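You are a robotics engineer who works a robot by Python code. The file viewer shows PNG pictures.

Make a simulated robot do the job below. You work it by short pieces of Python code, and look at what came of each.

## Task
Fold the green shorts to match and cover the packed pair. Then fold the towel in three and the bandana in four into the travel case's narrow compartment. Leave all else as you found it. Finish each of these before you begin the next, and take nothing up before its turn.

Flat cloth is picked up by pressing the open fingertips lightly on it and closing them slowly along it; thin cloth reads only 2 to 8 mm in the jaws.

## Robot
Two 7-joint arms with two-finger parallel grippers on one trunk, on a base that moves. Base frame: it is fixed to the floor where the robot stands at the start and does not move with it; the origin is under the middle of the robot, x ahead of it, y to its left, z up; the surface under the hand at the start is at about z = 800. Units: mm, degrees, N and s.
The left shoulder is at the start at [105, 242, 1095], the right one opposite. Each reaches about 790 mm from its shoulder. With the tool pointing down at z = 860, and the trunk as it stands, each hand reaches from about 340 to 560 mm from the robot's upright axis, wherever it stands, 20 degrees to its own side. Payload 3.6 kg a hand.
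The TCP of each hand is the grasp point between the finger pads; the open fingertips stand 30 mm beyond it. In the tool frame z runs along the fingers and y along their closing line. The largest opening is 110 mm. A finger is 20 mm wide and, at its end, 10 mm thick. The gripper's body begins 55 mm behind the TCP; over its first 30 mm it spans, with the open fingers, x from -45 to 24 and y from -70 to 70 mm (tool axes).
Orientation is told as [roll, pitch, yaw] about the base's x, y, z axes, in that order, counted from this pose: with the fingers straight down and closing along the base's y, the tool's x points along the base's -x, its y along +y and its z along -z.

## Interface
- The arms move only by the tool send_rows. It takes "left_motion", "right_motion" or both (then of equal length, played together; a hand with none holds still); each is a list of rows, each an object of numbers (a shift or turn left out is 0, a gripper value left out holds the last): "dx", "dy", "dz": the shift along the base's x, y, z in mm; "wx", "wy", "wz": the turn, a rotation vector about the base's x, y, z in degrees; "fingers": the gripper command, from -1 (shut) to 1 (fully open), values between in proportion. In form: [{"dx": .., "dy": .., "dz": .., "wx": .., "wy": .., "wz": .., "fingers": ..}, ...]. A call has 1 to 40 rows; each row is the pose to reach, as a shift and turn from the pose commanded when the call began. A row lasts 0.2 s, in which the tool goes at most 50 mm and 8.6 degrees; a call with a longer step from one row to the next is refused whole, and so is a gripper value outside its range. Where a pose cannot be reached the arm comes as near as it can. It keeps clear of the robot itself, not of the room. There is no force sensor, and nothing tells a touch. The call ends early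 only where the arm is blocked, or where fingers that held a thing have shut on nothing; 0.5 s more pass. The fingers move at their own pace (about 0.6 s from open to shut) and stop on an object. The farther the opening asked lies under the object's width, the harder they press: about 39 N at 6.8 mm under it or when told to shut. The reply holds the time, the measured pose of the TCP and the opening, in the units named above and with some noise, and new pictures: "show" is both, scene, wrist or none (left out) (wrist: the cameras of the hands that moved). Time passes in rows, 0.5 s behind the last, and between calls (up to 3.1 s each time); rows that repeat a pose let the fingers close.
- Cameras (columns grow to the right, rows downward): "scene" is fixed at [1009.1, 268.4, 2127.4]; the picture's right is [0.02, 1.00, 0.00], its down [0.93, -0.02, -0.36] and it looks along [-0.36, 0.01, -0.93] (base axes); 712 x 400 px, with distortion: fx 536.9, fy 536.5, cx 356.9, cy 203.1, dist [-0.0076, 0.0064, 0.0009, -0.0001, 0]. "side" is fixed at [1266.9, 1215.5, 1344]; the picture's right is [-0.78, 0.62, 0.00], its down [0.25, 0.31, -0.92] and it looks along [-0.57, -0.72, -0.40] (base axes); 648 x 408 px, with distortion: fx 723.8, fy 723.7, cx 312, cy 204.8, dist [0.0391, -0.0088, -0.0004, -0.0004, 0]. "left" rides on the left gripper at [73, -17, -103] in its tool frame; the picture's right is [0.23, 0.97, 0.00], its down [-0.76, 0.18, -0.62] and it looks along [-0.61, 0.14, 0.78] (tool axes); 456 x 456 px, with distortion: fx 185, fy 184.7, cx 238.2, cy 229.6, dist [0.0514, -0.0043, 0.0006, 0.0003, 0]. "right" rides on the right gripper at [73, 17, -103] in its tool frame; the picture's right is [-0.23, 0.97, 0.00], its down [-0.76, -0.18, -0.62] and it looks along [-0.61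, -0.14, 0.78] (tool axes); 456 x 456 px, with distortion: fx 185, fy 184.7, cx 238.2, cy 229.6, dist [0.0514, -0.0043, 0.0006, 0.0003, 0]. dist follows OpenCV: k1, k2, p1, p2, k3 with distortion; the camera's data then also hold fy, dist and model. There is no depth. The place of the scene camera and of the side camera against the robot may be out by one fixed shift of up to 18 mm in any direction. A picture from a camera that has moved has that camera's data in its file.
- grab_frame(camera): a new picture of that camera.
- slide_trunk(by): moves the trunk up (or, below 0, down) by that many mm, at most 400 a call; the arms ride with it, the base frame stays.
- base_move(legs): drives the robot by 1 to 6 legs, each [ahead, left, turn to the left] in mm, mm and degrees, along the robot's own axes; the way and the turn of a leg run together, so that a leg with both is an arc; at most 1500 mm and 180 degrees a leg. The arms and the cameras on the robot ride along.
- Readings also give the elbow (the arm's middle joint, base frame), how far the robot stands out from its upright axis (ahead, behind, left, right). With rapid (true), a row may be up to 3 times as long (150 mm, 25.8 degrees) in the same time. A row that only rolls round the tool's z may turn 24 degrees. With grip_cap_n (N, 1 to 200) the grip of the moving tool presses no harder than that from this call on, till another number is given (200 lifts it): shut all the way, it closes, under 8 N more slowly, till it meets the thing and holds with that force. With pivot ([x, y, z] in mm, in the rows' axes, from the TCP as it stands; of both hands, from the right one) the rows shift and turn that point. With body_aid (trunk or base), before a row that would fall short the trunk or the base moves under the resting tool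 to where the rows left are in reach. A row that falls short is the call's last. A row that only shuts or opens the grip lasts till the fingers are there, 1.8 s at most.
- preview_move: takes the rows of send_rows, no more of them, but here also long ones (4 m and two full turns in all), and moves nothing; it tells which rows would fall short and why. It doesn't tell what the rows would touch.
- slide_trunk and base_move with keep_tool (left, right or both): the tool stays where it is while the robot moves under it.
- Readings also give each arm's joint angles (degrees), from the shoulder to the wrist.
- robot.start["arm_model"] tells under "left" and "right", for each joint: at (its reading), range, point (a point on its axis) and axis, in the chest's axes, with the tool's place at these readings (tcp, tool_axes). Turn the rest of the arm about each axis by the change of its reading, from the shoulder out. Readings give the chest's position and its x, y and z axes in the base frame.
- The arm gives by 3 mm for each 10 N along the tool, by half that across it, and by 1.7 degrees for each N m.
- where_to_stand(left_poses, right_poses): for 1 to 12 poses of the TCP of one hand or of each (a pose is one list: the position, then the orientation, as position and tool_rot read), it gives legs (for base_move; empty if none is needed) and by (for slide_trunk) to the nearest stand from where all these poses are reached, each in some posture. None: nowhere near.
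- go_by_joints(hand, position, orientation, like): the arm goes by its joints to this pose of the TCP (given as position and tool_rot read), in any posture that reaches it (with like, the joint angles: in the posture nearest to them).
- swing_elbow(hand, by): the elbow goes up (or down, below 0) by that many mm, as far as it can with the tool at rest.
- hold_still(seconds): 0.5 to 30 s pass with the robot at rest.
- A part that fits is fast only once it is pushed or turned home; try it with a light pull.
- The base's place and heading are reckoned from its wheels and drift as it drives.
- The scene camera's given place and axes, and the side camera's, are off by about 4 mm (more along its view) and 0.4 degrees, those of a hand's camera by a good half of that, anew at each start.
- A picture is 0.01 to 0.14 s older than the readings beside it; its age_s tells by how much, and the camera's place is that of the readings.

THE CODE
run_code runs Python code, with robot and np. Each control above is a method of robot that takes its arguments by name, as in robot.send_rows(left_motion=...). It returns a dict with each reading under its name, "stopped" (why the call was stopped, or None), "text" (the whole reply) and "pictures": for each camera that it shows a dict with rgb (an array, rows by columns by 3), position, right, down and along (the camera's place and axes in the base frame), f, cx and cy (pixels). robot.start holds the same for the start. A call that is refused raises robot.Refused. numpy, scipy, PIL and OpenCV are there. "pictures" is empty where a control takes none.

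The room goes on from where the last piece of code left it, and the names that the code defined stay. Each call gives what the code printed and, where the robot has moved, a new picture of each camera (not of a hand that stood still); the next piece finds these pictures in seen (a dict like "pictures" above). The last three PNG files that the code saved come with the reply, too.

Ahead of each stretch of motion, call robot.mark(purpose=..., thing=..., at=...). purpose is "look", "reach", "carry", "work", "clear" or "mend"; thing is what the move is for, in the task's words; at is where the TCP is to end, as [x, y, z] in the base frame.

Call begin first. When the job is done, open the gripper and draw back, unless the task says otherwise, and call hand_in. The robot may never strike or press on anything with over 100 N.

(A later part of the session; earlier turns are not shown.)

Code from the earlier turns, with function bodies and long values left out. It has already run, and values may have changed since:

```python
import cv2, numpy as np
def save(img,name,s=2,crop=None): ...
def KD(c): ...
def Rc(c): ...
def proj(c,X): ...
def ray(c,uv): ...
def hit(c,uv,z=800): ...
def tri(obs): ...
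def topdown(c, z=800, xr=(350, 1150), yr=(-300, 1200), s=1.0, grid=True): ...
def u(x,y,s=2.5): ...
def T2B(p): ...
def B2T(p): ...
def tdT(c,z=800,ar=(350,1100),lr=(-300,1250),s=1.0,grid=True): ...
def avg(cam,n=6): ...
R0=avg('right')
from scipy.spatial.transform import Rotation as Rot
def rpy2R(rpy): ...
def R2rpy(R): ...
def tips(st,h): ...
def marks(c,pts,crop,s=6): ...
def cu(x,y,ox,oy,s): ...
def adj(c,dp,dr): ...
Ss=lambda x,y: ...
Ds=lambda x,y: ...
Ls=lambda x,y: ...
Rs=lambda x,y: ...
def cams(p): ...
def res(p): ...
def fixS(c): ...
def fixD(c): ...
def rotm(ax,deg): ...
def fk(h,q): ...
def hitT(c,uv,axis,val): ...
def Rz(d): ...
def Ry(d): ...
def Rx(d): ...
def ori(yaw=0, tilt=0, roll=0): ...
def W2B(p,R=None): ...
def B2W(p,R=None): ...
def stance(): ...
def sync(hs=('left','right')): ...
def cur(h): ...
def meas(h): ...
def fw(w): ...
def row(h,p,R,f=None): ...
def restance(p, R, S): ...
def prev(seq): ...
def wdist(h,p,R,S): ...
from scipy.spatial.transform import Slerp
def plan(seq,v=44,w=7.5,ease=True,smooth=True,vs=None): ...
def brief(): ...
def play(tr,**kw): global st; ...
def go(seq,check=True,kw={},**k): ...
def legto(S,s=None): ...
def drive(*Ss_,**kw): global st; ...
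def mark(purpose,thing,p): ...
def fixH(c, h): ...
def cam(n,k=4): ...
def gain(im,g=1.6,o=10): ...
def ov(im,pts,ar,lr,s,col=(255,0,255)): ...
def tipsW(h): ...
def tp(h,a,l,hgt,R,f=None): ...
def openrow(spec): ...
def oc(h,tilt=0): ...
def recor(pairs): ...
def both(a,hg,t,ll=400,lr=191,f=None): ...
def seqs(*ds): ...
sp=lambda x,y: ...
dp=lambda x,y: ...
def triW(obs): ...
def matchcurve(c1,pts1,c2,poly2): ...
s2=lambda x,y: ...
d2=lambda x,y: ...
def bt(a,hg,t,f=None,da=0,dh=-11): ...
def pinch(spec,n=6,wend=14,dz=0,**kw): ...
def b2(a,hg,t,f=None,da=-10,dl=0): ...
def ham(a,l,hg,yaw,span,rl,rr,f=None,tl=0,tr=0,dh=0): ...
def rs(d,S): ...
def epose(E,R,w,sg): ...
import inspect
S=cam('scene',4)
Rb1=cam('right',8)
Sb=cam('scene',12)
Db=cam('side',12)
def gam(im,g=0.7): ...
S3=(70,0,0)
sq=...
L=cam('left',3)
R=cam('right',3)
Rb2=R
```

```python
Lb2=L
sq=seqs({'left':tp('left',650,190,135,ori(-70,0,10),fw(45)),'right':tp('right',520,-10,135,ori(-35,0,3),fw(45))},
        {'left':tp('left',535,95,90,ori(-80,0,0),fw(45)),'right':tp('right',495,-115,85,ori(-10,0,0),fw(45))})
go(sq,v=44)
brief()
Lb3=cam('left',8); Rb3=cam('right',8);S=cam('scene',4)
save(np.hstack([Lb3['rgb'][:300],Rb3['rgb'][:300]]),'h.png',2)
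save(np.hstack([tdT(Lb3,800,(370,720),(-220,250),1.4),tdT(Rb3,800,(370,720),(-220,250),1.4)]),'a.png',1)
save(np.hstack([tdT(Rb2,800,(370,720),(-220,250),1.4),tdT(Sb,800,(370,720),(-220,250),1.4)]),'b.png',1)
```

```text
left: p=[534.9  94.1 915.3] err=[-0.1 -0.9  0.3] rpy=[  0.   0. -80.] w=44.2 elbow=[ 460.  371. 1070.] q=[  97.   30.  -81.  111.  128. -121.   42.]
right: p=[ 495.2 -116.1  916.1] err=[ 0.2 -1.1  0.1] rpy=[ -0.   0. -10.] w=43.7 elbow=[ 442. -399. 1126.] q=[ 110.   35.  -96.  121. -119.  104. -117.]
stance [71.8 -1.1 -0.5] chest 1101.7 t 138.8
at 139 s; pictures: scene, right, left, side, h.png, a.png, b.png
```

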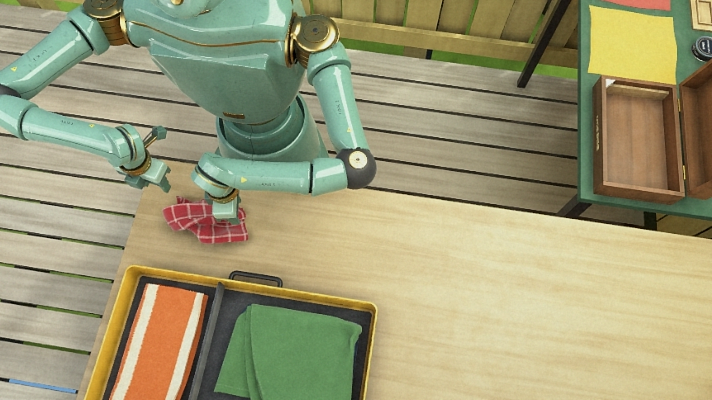

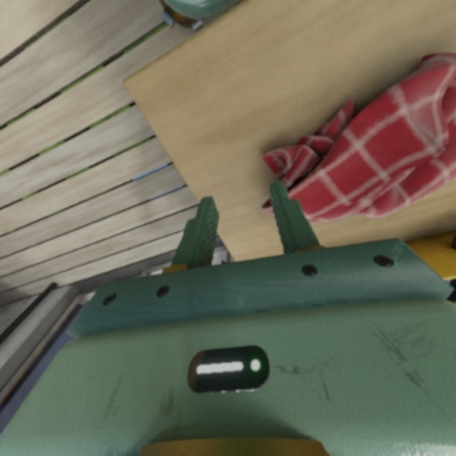

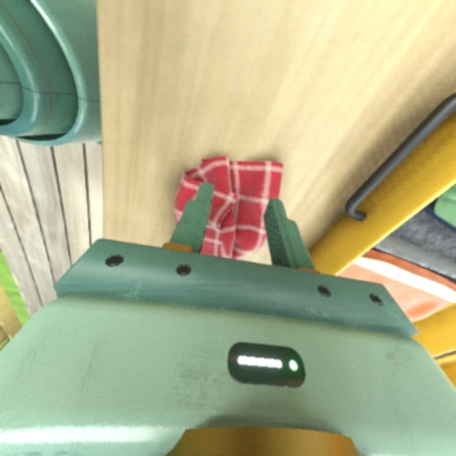

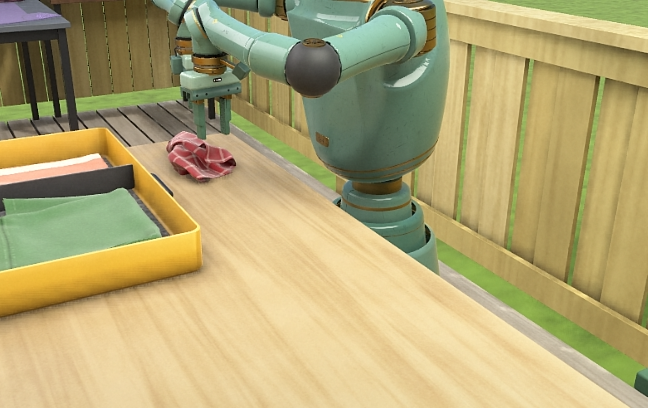

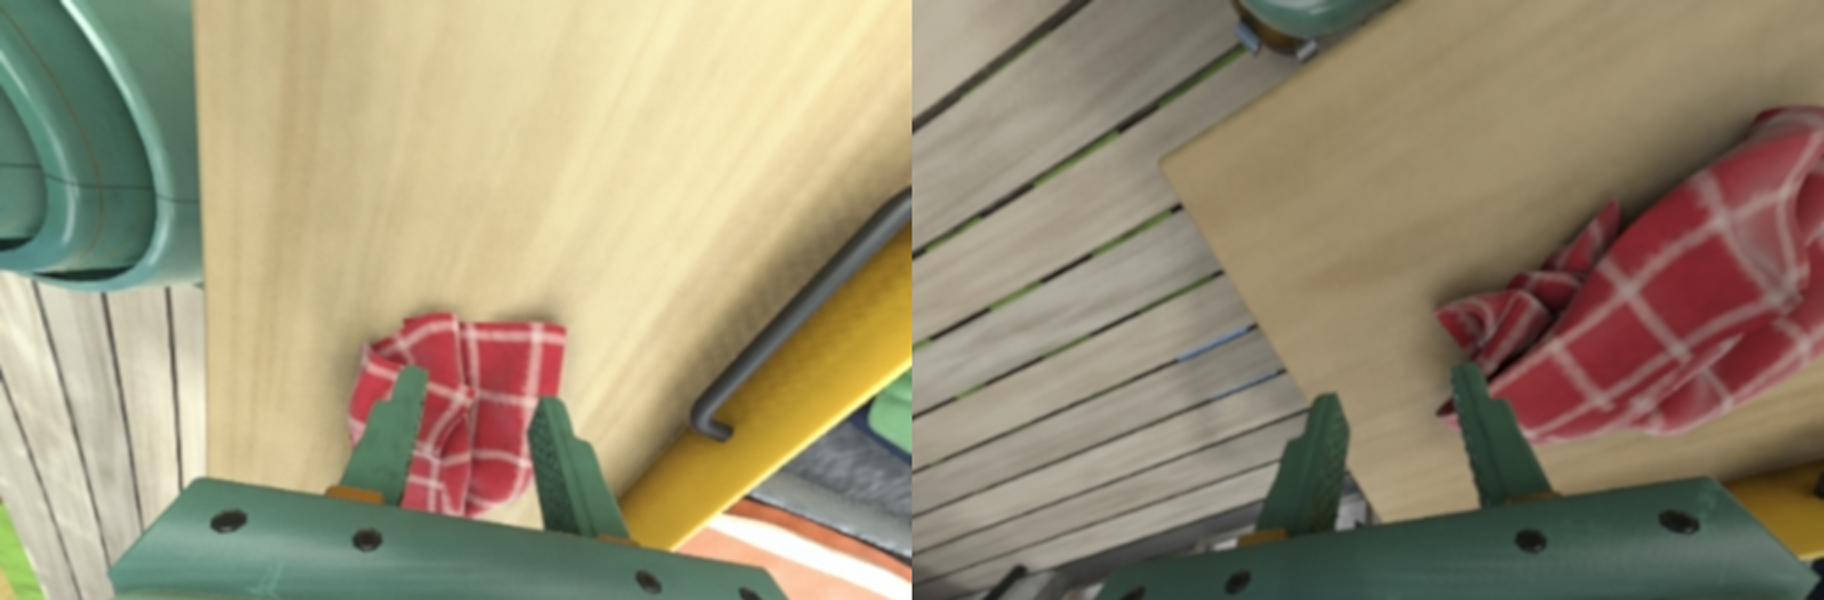

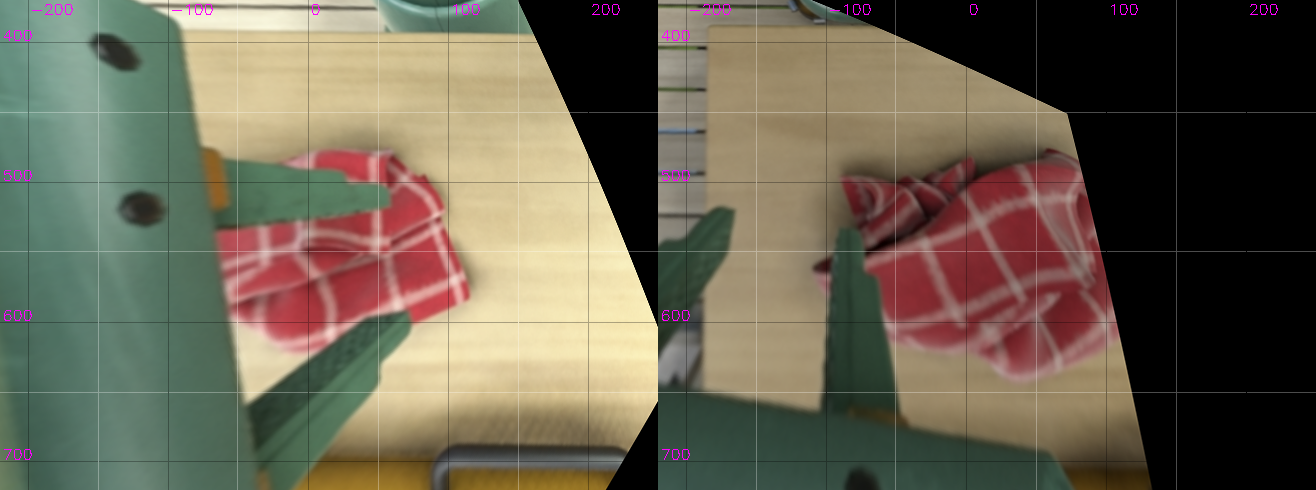

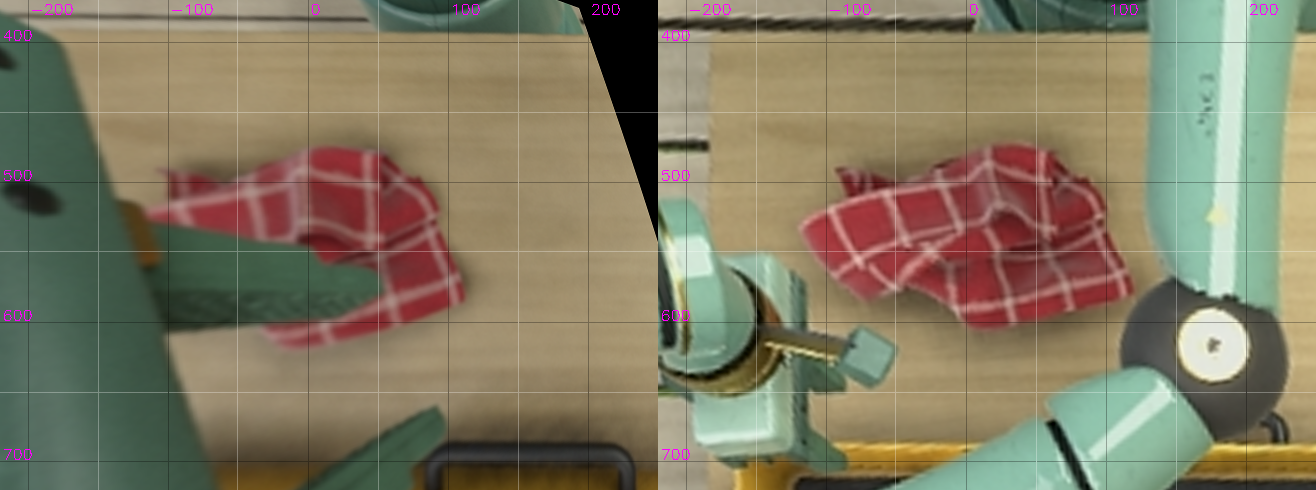

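```python
recor([((389,-185),(393,-183)),((395.5,150),(394,152.5))])
Lb3=cam('left',12); Rb3=cam('right',12)
save(gam(Lb3['rgb'],1.0),'a.png',9,(165,145,295,265))
save(gam(Rb3['rgb'],0.65),'b.png',7,(250,45,456,230))
save(gam(Rb1['rgb'],0.65),'c.png',6,(0,0,170,235))
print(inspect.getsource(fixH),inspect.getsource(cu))
```

```text
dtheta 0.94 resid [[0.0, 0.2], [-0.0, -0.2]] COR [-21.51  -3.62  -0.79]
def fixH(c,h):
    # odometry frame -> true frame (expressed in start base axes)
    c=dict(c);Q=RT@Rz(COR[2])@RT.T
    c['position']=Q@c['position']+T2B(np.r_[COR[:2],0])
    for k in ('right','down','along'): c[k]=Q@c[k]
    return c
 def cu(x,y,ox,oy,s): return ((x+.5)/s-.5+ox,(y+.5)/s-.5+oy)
at 139 s; pictures: a.png, b.png, c.png
```

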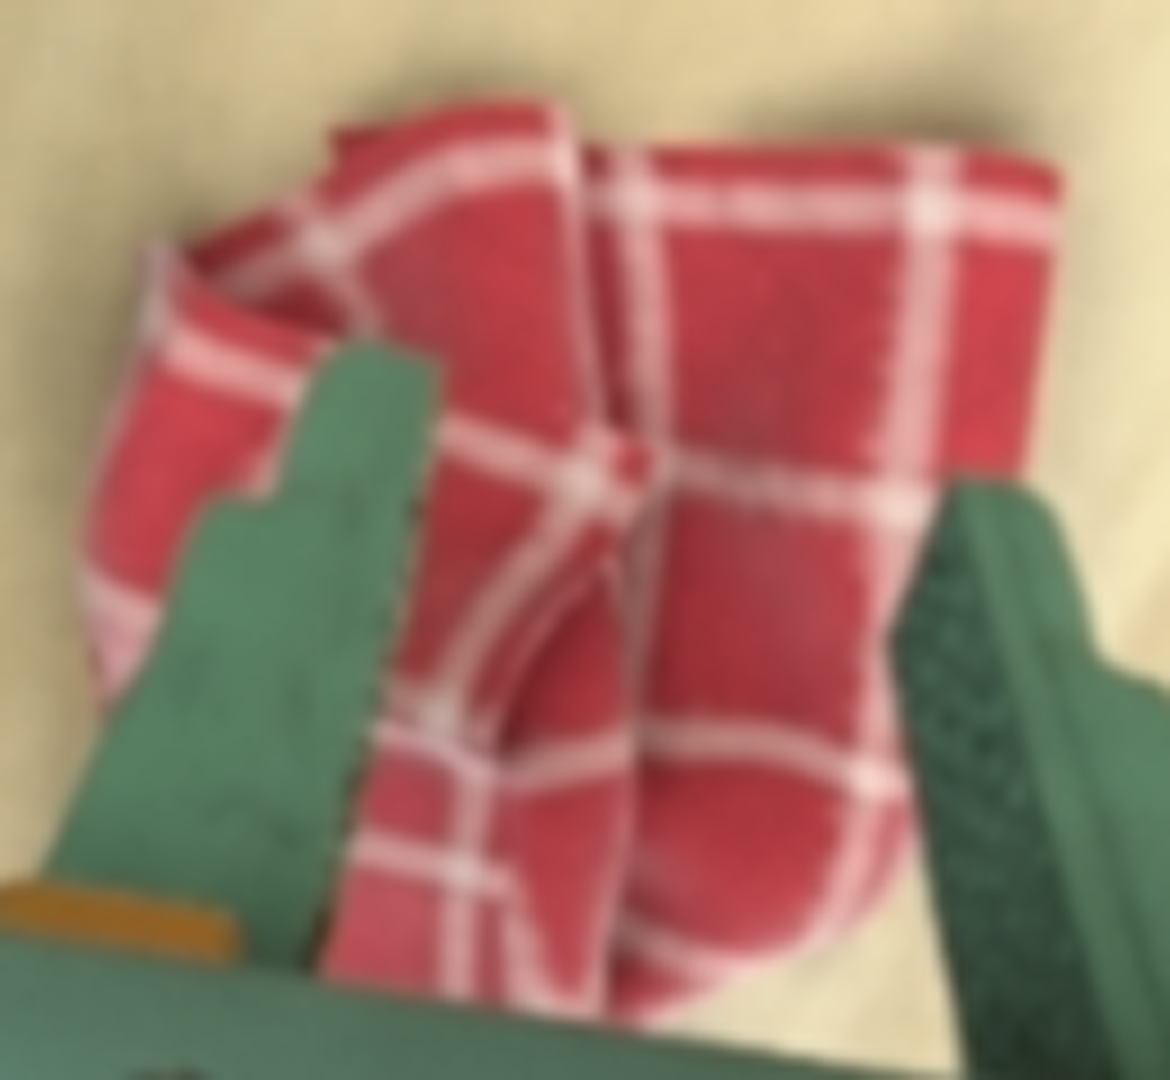

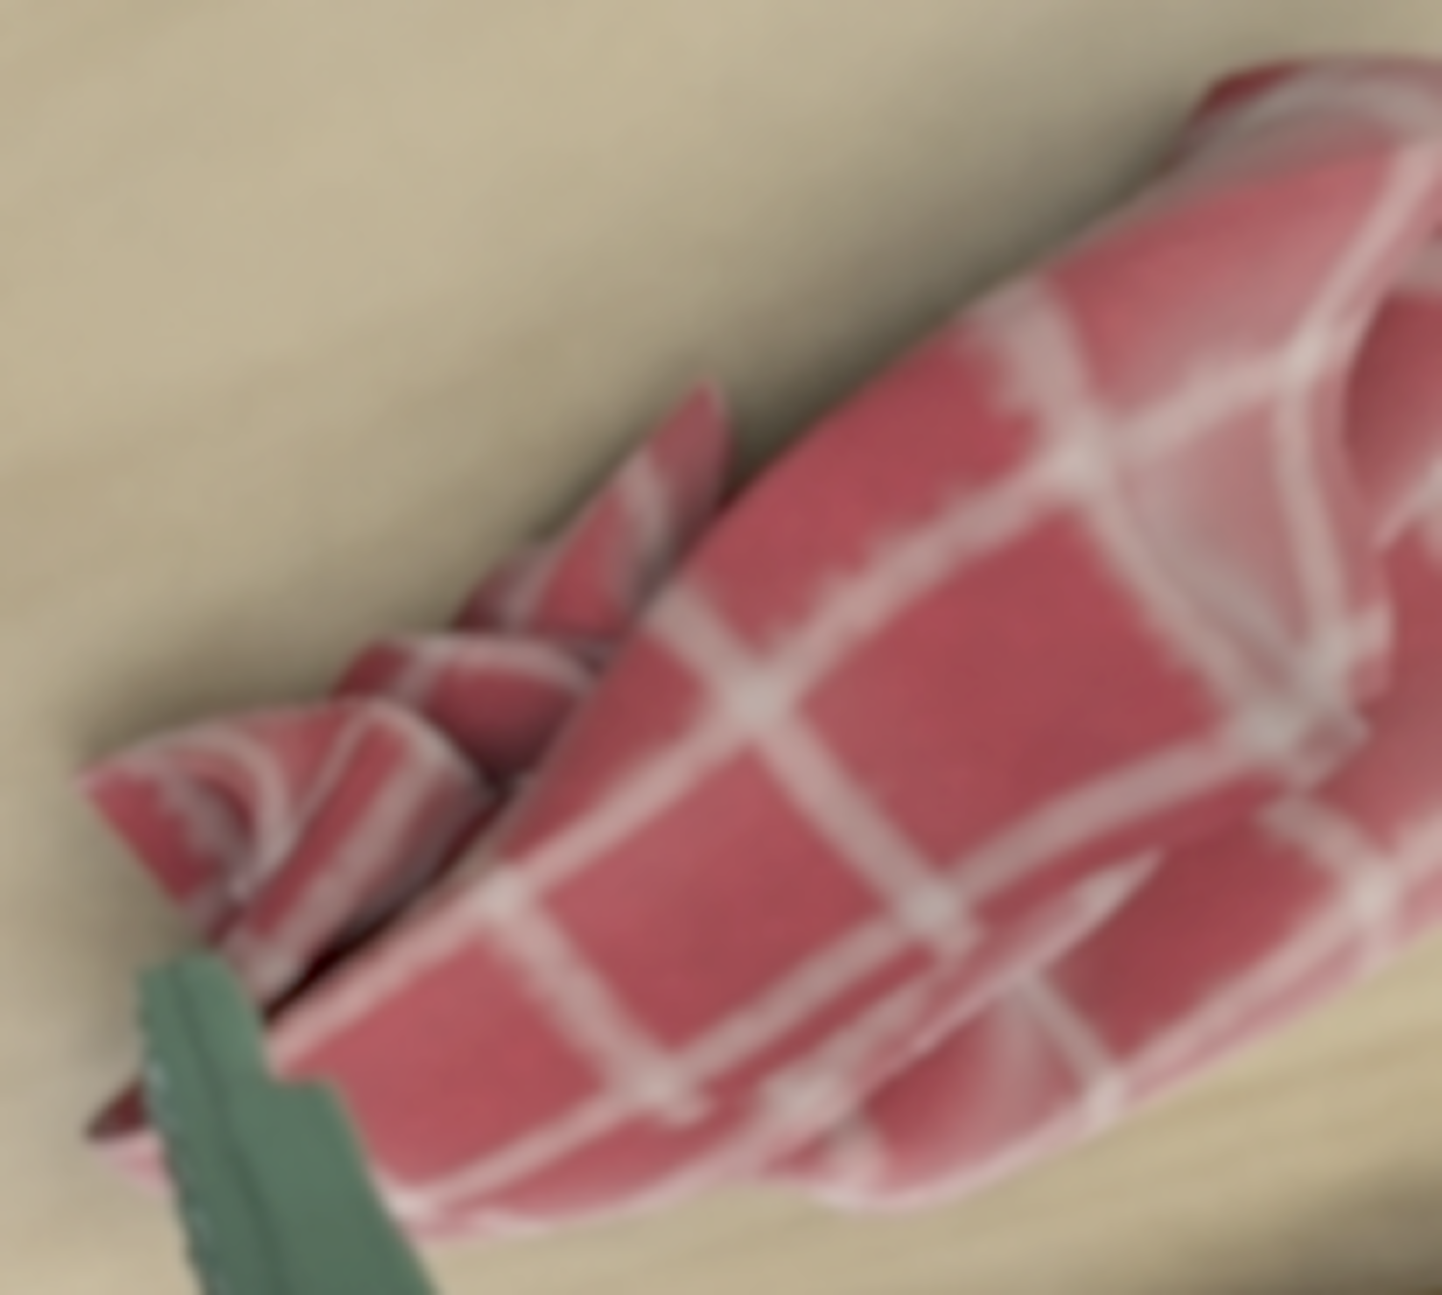

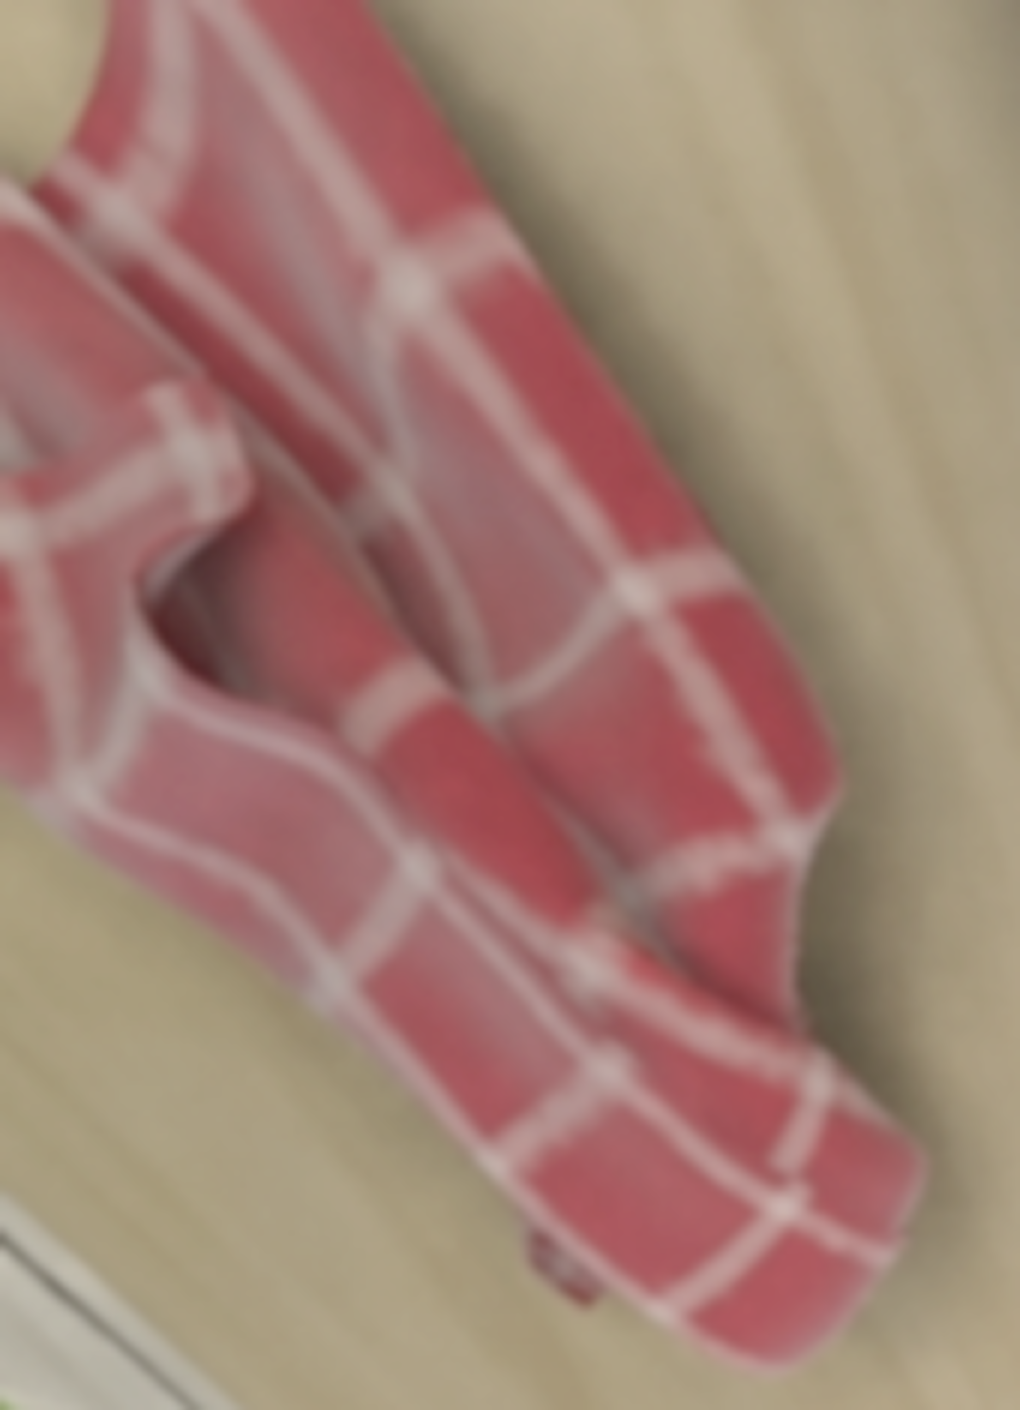

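```python
def sT(c,x,y,z,a0,l0,s): return tuple(proj(c,T2B(np.array([[a0+y/s,l0+x/s,z]])))[0])
ob={'P00':[(Lb3,cu(585,485,165,145,9)),(Rb3,cu(1330,655,250,45,7)),(Rb1,cu(190,455,0,0,6)),(Sb,sT(Sb,845,392,815,440,-150,4)),(Db,cu(635,468,155,122,12))],
'P10':[(Lb3,cu(435,715,165,145,9)),(Rb3,cu(1270,735,250,45,7)),(Rb1,cu(140,680,0,0,6)),(Sb,sT(Sb,715,322,815,440,-150,4)),(Db,cu(635,285,155,122,12))],
'P01':[(Rb3,cu(1300,360,250,45,7)),(Rb1,cu(5,530,0,0,6)),(Sb,sT(Sb,835,255,815,440,-150,4)),(Db,cu(820,465,155,122,12))],
'P11':[(Rb3,cu(1075,460,250,45,7)),(Rb1,cu(85,795,0,0,6)),(Sb,sT(Sb,683,207,815,440,-150,4)),(Db,cu(785,310,155,122,12))],
'P20':[(Lb3,cu(465,870,165,145,9)),(Rb3,cu(935,910,250,45,7)),(Rb1,cu(420,870,0,0,6)),(Sb,sT(Sb,600,385,815,440,-150,4))],
'P21':[(Rb3,cu(760,700,250,45,7)),(Rb1,cu(335,990,0,0,6)),(Sb,sT(Sb,550,265,815,440,-150,4))],
'ridge_e':[(Lb3,cu(565,160,165,145,9)),(Sb,sT(Sb,995,355,815,440,-150,4))],
'val1':[(Lb3,cu(655,465,165,145,9)),(Rb1,cu(390,480,0,0,6)),(Sb,sT(Sb,855,465,815,440,-150,4))],
'far1':[(Lb3,cu(905,505,165,145,9)),(Rb1,cu(410,290,0,0,6)),(Sb,sT(Sb,900,553,815,440,-150,4)),(Db,cu(440,530,155,122,12))],
'far0':[(Lb3,cu(930,210,165,145,9)),(Sb,sT(Sb,1055,522,815,440,-150,4)),(Db,cu(570,650,155,122,12))],
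'in1':[(Lb3,cu(325,245,165,145,9)),(Sb,sT(Sb,897,262,815,440,-150,4))]}
PP={}
for k,o in ob.items():
    X,e=triW(o);PP[k]=X;print(k,X,np.round(e,1))
print(triW(ob['P00'][:2]),triW([ob['P00'][0],ob['P00'][4]]),triW([ob['P00'][3],ob['P00'][4]]))
```

```text
P00 [540.4  65.3 825.7] [2.3 3.3 2.1 1.3 3.9]
P10 [531.2  41.  851.3] [2.4 3.  2.8 1.3 2.9]
P01 [505.3  60.1 819.3] [2.8 1.9 0.1 3.2]
P11 [499.3  27.5 836.5] [2.5 1.8 0.2 1.7]
P20 [544.2  12.1 845.7] [2.5 2.6 2.1 2.2]
P21 [512.6  -4.8 837.7] [2.8 2.5 1.2]
ridge_e [522.9  94.1 796. ] [0.5 0.5]
val1 [551.3  60.1 800.3] [0.6 0.6 1. ]
far1 [580.8  77.6 823.3] [2.7 1.4 0.3 3.4]
far0 [569.7 111.1 810. ] [3.6 1.4 4.6]
in1 [497.1  67.2 789. ] [0.5 0.5]
(array([538.3,  67.6, 827.6]), [0.3, 0.3]) (array([541.2,  63.7, 823.1]), [2.7, 2.7]) (array([542.4,  63.8, 824.7]), [1.4, 1.4])
at 139 s; pictures: none, as the robot has not moved
```

```python
print([ (j['range']) for j in robot.start['arm_model']['left']['joints']] if 'joints' in robot.start['arm_model']['left'] else robot.start['arm_model']['left'])
def un(v): v=np.asarray(v,float);return v/np.linalg.norm(v)
def Rzy(z,y):
    z=un(z);y=un(np.asarray(y,float)-z*np.dot(y,z));return np.stack([np.cross(y,z),y,z],1)
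e_=un(PP['P10']+PP['P11']-PP['P00']-PP['P01']);d_=un(PP['P01']+PP['P11']-PP['P00']-PP['P10']);n_=un(np.cross(d_,e_));n_*=np.sign(n_[2]);print(e_,d_,n_)
for ph in (30,35,40,45):
    c,s=np.cos(np.radians(ph)),np.sin(np.radians(ph))
    Rg=Rzy(d_*c-n_*s,-(n_*c+d_*s))
    E=np.array([527,43,826.5-3]);P=epose(E,Rg,30,1)
    body=[P[0]+Rg@np.array([x,y,-55]) for x in(-45,24) for y in (-70,70)]
    print(ph,Rg[:,2].round(2),Rg[:,1].round(2),P[0].round(),np.round(body).tolist(),(P[0]+Rg@[73,-17,-103]).round())
    print(prev({'left':[(P[0]-40*Rg[:,2],Rg,fw(30)),P]}))
```

```text
{'at': [106.23, 61.28, -80.79, 114.06, 139.6, -124.52, 97.12], 'range': [[-66.0, 170.0], [-23.0, 147.0], [-147.0, 147.0], [2.0, 144.0], [-164.0, 164.0], [-164.0, 164.0], [-172.0, 172.0]], 'point': [[19.2, 173.6, 0.2], [19.2, 241.6, 0.2], [62.4, 323.7, 12.8], [186.1, 501.4, 53.7], [256.5, 446.2, 90.3], [360.3, 291.4, 150.4], [373.1, 291.4, 96.9]], 'axis': [[0.0, -1.0, -0.0001], [-0.2801, -0.0001, 0.96], [-0.4612, -0.877, -0.1347], [0.4112, -0.0768, -0.9083], [-0.5299, 0.7907, -0.3067], [-0.9525, 0.1052, 0.2859], [-0.2333, -0.0002, 0.9724]], 'slides': [False, False, False, False, False, False, False], 'tcp': [404.6, 291.4, -34.4], 'tool_axes': [[-0.9724, -0.0024, -0.2333], [-0.0024, 1.0, -0.0003], [0.2333, 0.0002, -0.9724]]}
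[-0.20877841 -0.78154548  0.58787604] [-0.92134809 -0.25715238 -0.29153104] [-0.38871374  0.61791585  0.68343371]
30 [-0.6  -0.53 -0.59] [ 0.8  -0.41 -0.45] [533.  65. 848.] [[510.0, 89.0, 942.0], [622.0, 32.0, 880.0], [511.0, 141.0, 896.0], [622.0, 84.0, 833.0]] [582. 181. 868.]
every row is in reach
35 [-0.53 -0.57 -0.63] [ 0.85 -0.36 -0.39] [530.  65. 848.] [[500.0, 88.0, 941.0], [619.0, 38.0, 886.0], [500.0, 139.0, 894.0], [619.0, 89.0, 839.0]] [571. 184. 871.]
every row is in reach
40 [-0.46 -0.59 -0.66] [ 0.89 -0.31 -0.34] [527.  65. 848.] [[490.0, 86.0, 939.0], [615.0, 43.0, 891.0], [490.0, 138.0, 892.0], [615.0, 94.0, 845.0]] [559. 186. 874.]
every row is in reach
45 [-0.38 -0.62 -0.69] [ 0.93 -0.26 -0.28] [524.  65. 848.] [[480.0, 84.0, 936.0], [610.0, 48.0, 897.0], [480.0, 135.0, 890.0], [610.0, 99.0, 851.0]] [548. 188. 875.]
every row is in reach
at 139 s; pictures: scene, side
```

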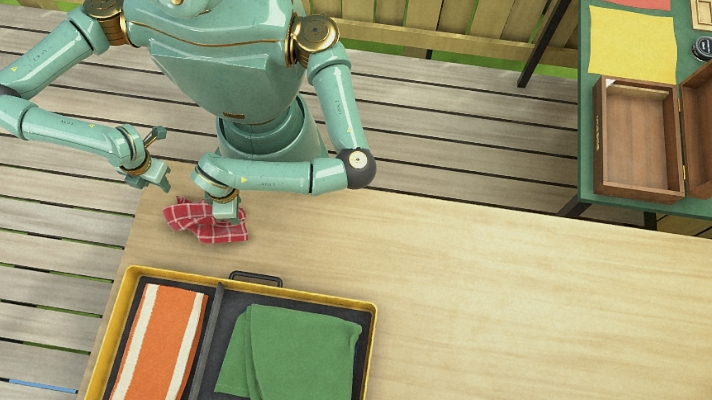

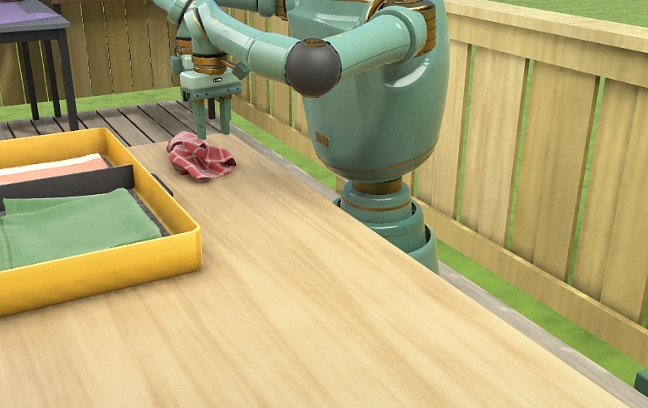

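```python
ph=33;c,s=np.cos(np.radians(ph)),np.sin(np.radians(ph));Rg=Rzy(d_*c-n_*s,-(n_*c+d_*s))
Epre=np.array([569,62,845.])
P=epose(Epre,Rg,30,1)
mark('reach','bandana',np.array([531,65,848.]))
Rm=Slerp([0,1],Rot.from_matrix(np.array([cur('left')[1],Rg])))(0.65).as_matrix()
go({'left':[(np.array([575,105,903.]),Rm,fw(34)),P]},v=40)
brief()
Lb4=cam('left',10);Rb4=cam('right',6);Db4=cam('side',8)
save(Lb4['rgb'],'a.png',6,(130,110,340,280));save(gam(Db4['rgb']),'c.png',10,(145,112,250,192));save(gam(Rb4['rgb'],.7),'b.png',5,(250,20,456,230))
```

```text
left: p=[573.5  83.8 869.5] err=[ 0.1 -0.5 -0.2] rpy=[-34. -42. -90.] w=29.0 elbow=[439. 349. 971.] q=[  76.   25.  -62.   72.  156. -123.  -15.]
right: p=[ 498.3 -111.7  916.3] err=[ 0.4 -0.6  0.3] rpy=[ 0.  0. -9.] w=43.7 elbow=[ 450. -396. 1126.] q=[ 110.   35.  -96.  121. -119.  104. -117.]
stance [72.8 -4.1  0.5] chest 1101.7 t 141.3
at 141 s; pictures: scene, left, side, a.png, c.png, b.png
```

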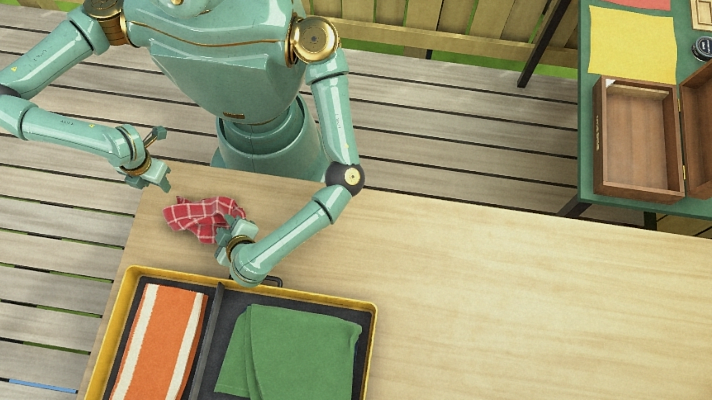

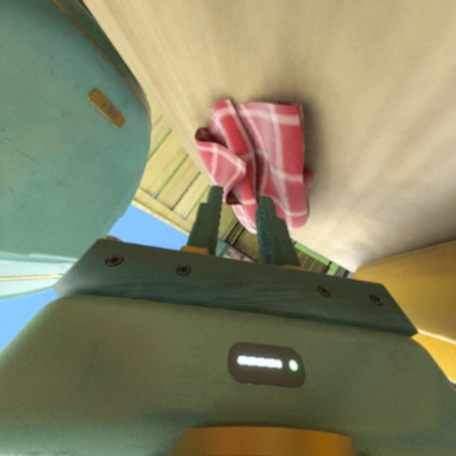

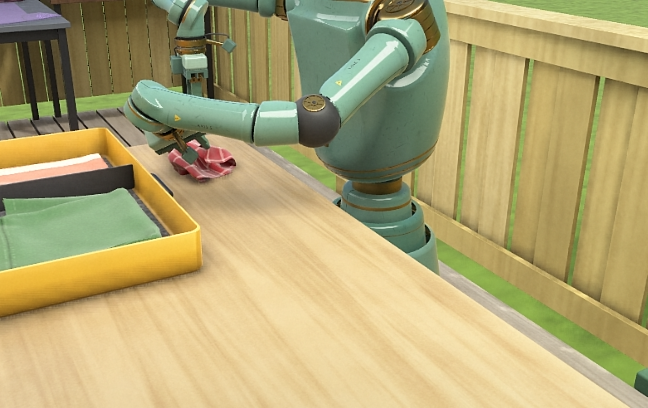

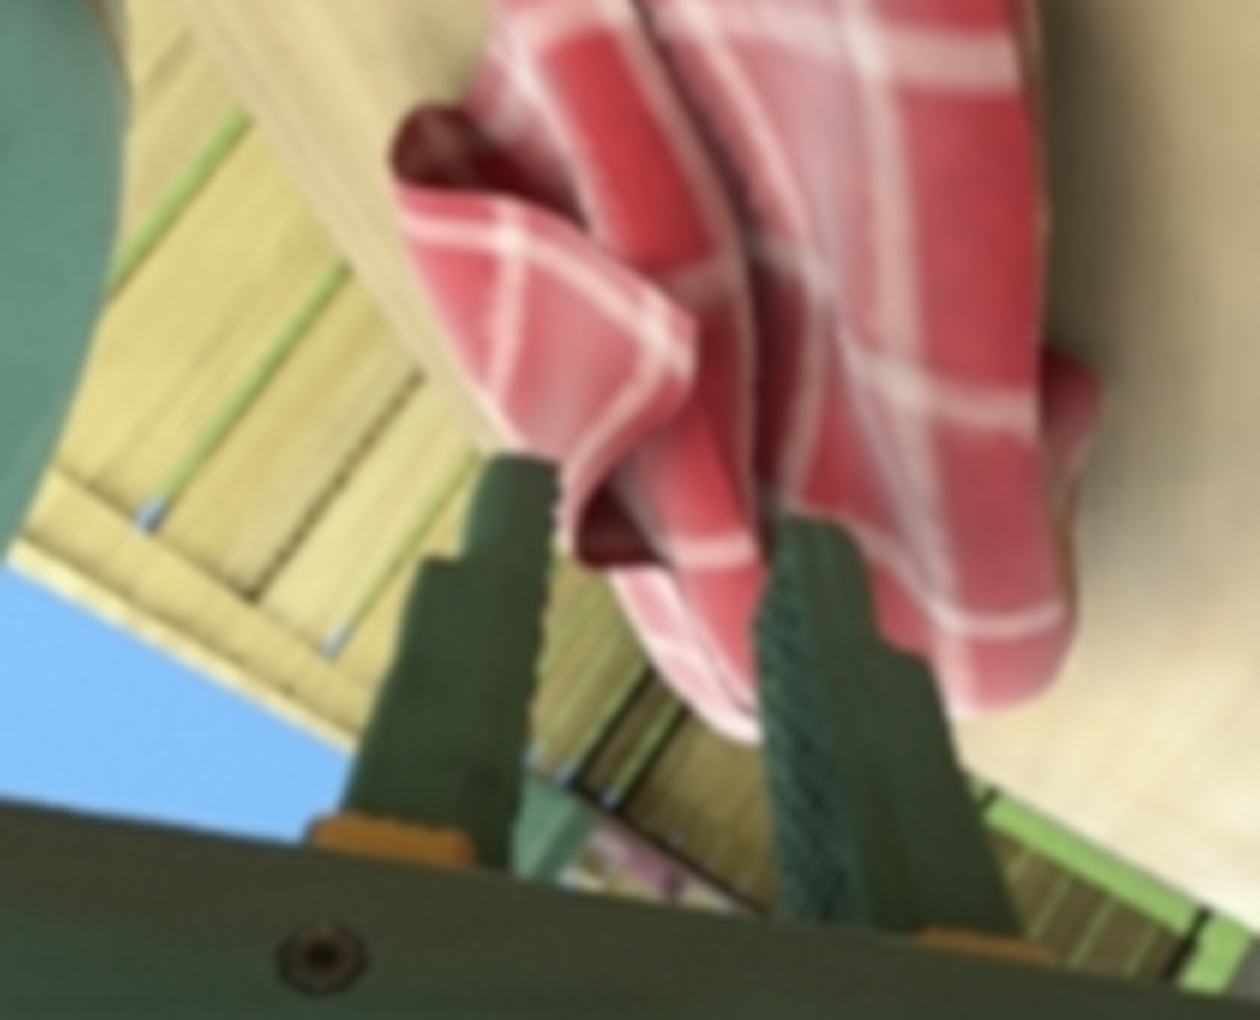

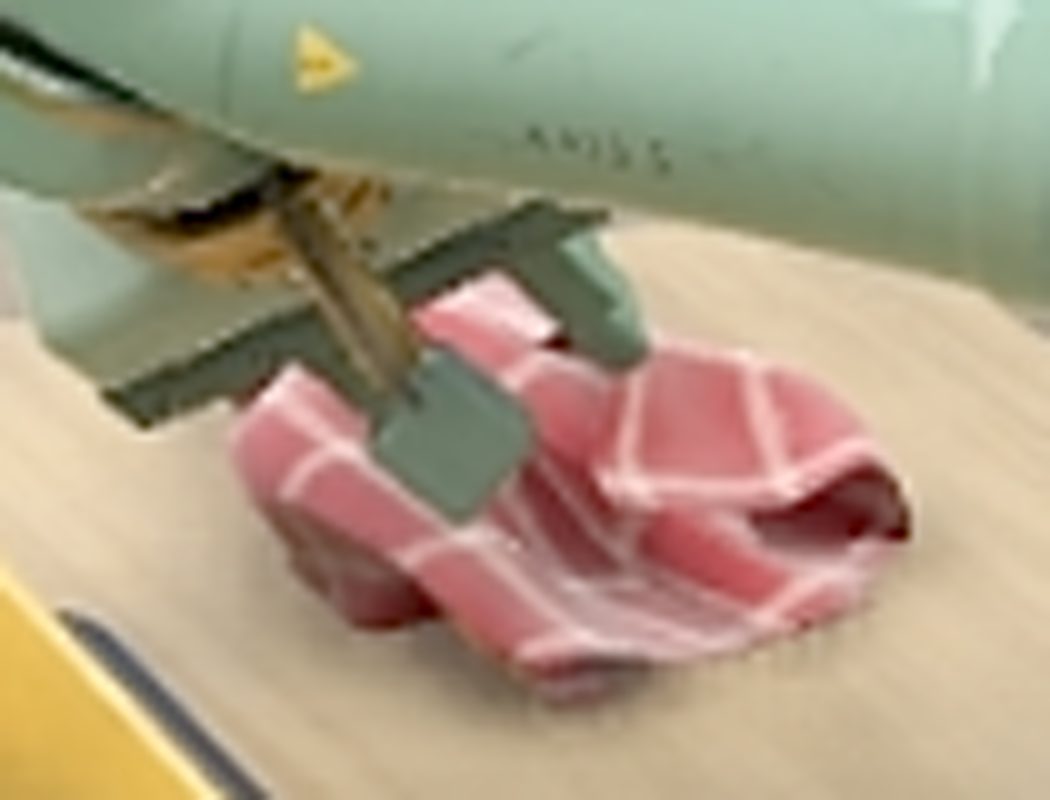

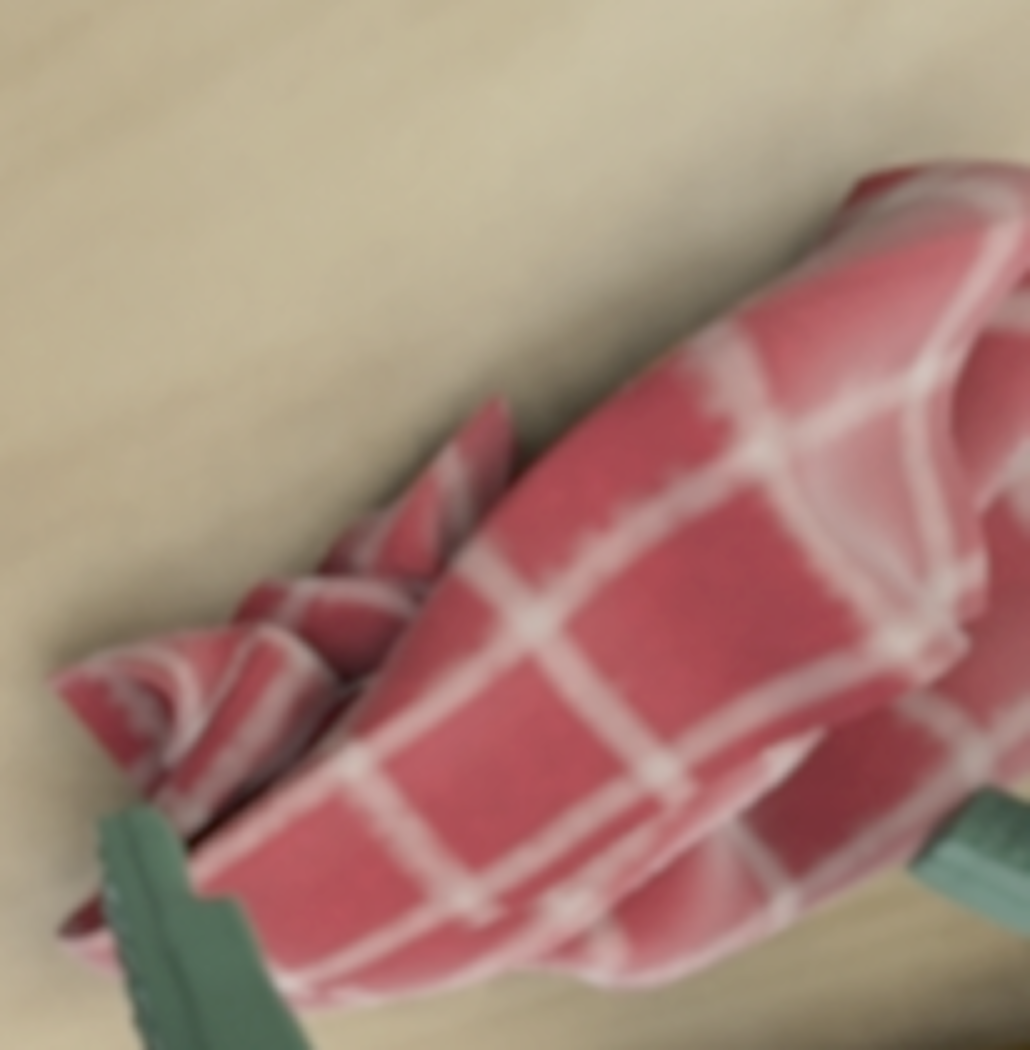

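```python
c3=lambda x,y:(Lb3,cu(x,y,165,145,9));c4=lambda x,y:(Lb4,cu(x,y,130,110,6))
Q={}
for k,o in {'P00':[c3(585,485),c4(660,345)],'tipA':[c3(655,440),c4(697,335)],'stub':[c3(630,515),c4(690,378)],'P10':[c3(435,715),c4(556,500)],'ridgeTop':[c3(565,760),c4(712,553)],'ridgeFar':[c3(628,745),c4(755,545)],'ridgeNear':[c3(500,780),c4(665,550)],'far1':[c3(905,505),c4(905,385)],'far2':[c3(870,780),c4(945,615)]}.items():
    X,e=triW(o);Q[k]=X;print(k,X,np.round(e,1))
E4=np.array([cu(x,y,130,110,6) for x,y in [(690,385),(660,420),(620,455),(590,495),(578,530)]])
E3=np.array([cu(x,y,165,145,9) for x,y in [(645,490),(625,525),(590,570),(545,630),(510,700),(490,750),(487,790)]])
```

```text
P00 [538.7  65.7 823.8] [0.1 0.1]
tipA [545.7  74.  823.2] [1.6 1.6]
stub [545.4  65.1 826.1] [0.1 0.1]
P10 [527.9  40.9 846.2] [2.4 2.4]
ridgeTop [550.2  31.5 836.7] [0.1 0.1]
ridgeFar [557.7  35.7 833.6] [0.3 0.3]
ridgeNear [541.9  27.6 839.6] [0.8 0.8]
far1 [578.4  80.1 822.5] [0.6 0.6]
far2 [591.8  43.4 832.5] [0.7 0.7]
at 141 s; pictures: none, as the robot has not moved
```

```python
p0,R0_=cur('left')
def tl(X): return (R0_.T@(np.asarray(X,float)-p0)).round(1)
ed=matchcurve(Lb4,E4,Lb3,E3)
for X,e in ed: print('edge',X,e,tl(X))
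C4=np.array([cu(x,y,130,110,6) for x,y in [(735,280),(745,380),(752,460),(755,545)]])
C3=np.array([cu(x,y,165,145,9) for x,y in [(570,160),(590,400),(610,560),(630,700),(628,830),(605,1000)]])
for X,e in matchcurve(Lb4,C4,Lb3,C3): print('crest',X,e,tl(X))
for k in Q: print(k,tl(Q[k]))
for k in ('P01','P11'): print(k,tl(PP[k]-[1.5,0,2.5]))
```

```text
edge [545.  63. 826.] 0.0 [13.4  2.6 54.6]
edge [543.  60. 832.] 0.0 [ 7.1 -0.4 53.7]
edge [541.  60. 839.] 0.0 [ 2.4 -4.9 50.5]
edge [538.  55. 845.] 0.0 [-5.3 -8.  51.3]
edge [537.  50. 850.] 0.0 [-12.4  -9.   51.5]
crest [541.  63. 808.] 0.1 [25.4  6.8 68. ]
crest [547.  53. 817.] 0.1 [12.  11.8 64.6]
crest [553.  46. 825.] 0.0 [ 1.4 16.1 60.1]
crest [558.  36. 834.] 0.0 [-12.   20.3  57.3]
P00 [16.8 -2.7 58. ]
tipA [23.4  0.2 49.9]
stub [14.8  2.1 53.2]
P10 [-16.7 -11.5  64. ]
ridgeTop [-17.2  14.4  62.5]
ridgeFar [-12.   20.3  57.9]
ridgeNear [-22.1   7.8  67.5]
far1 [28.5 25.3 28.6]
far2 [-5.4 46.1 35.2]
P01 [ 17.2 -26.6  85. ]
P11 [-18.6 -26.3  95.8]
at 141 s; pictures: none, as the robot has not moved
```

```python
def ft(y,z,x=1.0,w=30): return (p0+R0_@np.array([x,y-w/2,z-30]),R0_,fw(w))
play({'left':[ft(9,42),ft(5,52),ft(2,59),ft(-4,68),ft(-9,75)]})
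brief()
Lb5=cam('left',8);Rb5=cam('right',6)
save(Lb5['rgb'],'a.png',6,(130,110,340,280));save(gam(Rb5['rgb'],.7),'b.png',5,(250,20,456,230))
```

```text
left: p=[528.4  69.5 851. ] err=[ 0.1  0.3 -0.2] rpy=[-34. -42. -90.] w=29.0 elbow=[418. 365. 947.] q=[  69.   28.  -60.   85.  149. -115.  -14.]
right: p=[ 498.3 -111.7  916.3] err=[ 0.4 -0.6  0.3] rpy=[ 0.  0. -9.] w=43.7 elbow=[ 449. -397. 1126.] q=[ 110.   35.  -96.  121. -119.  104. -117.]
stance [72.8 -4.1  0.5] chest 1101.7 t 142.7
at 143 s; pictures: scene, left, side, a.png, b.png
```

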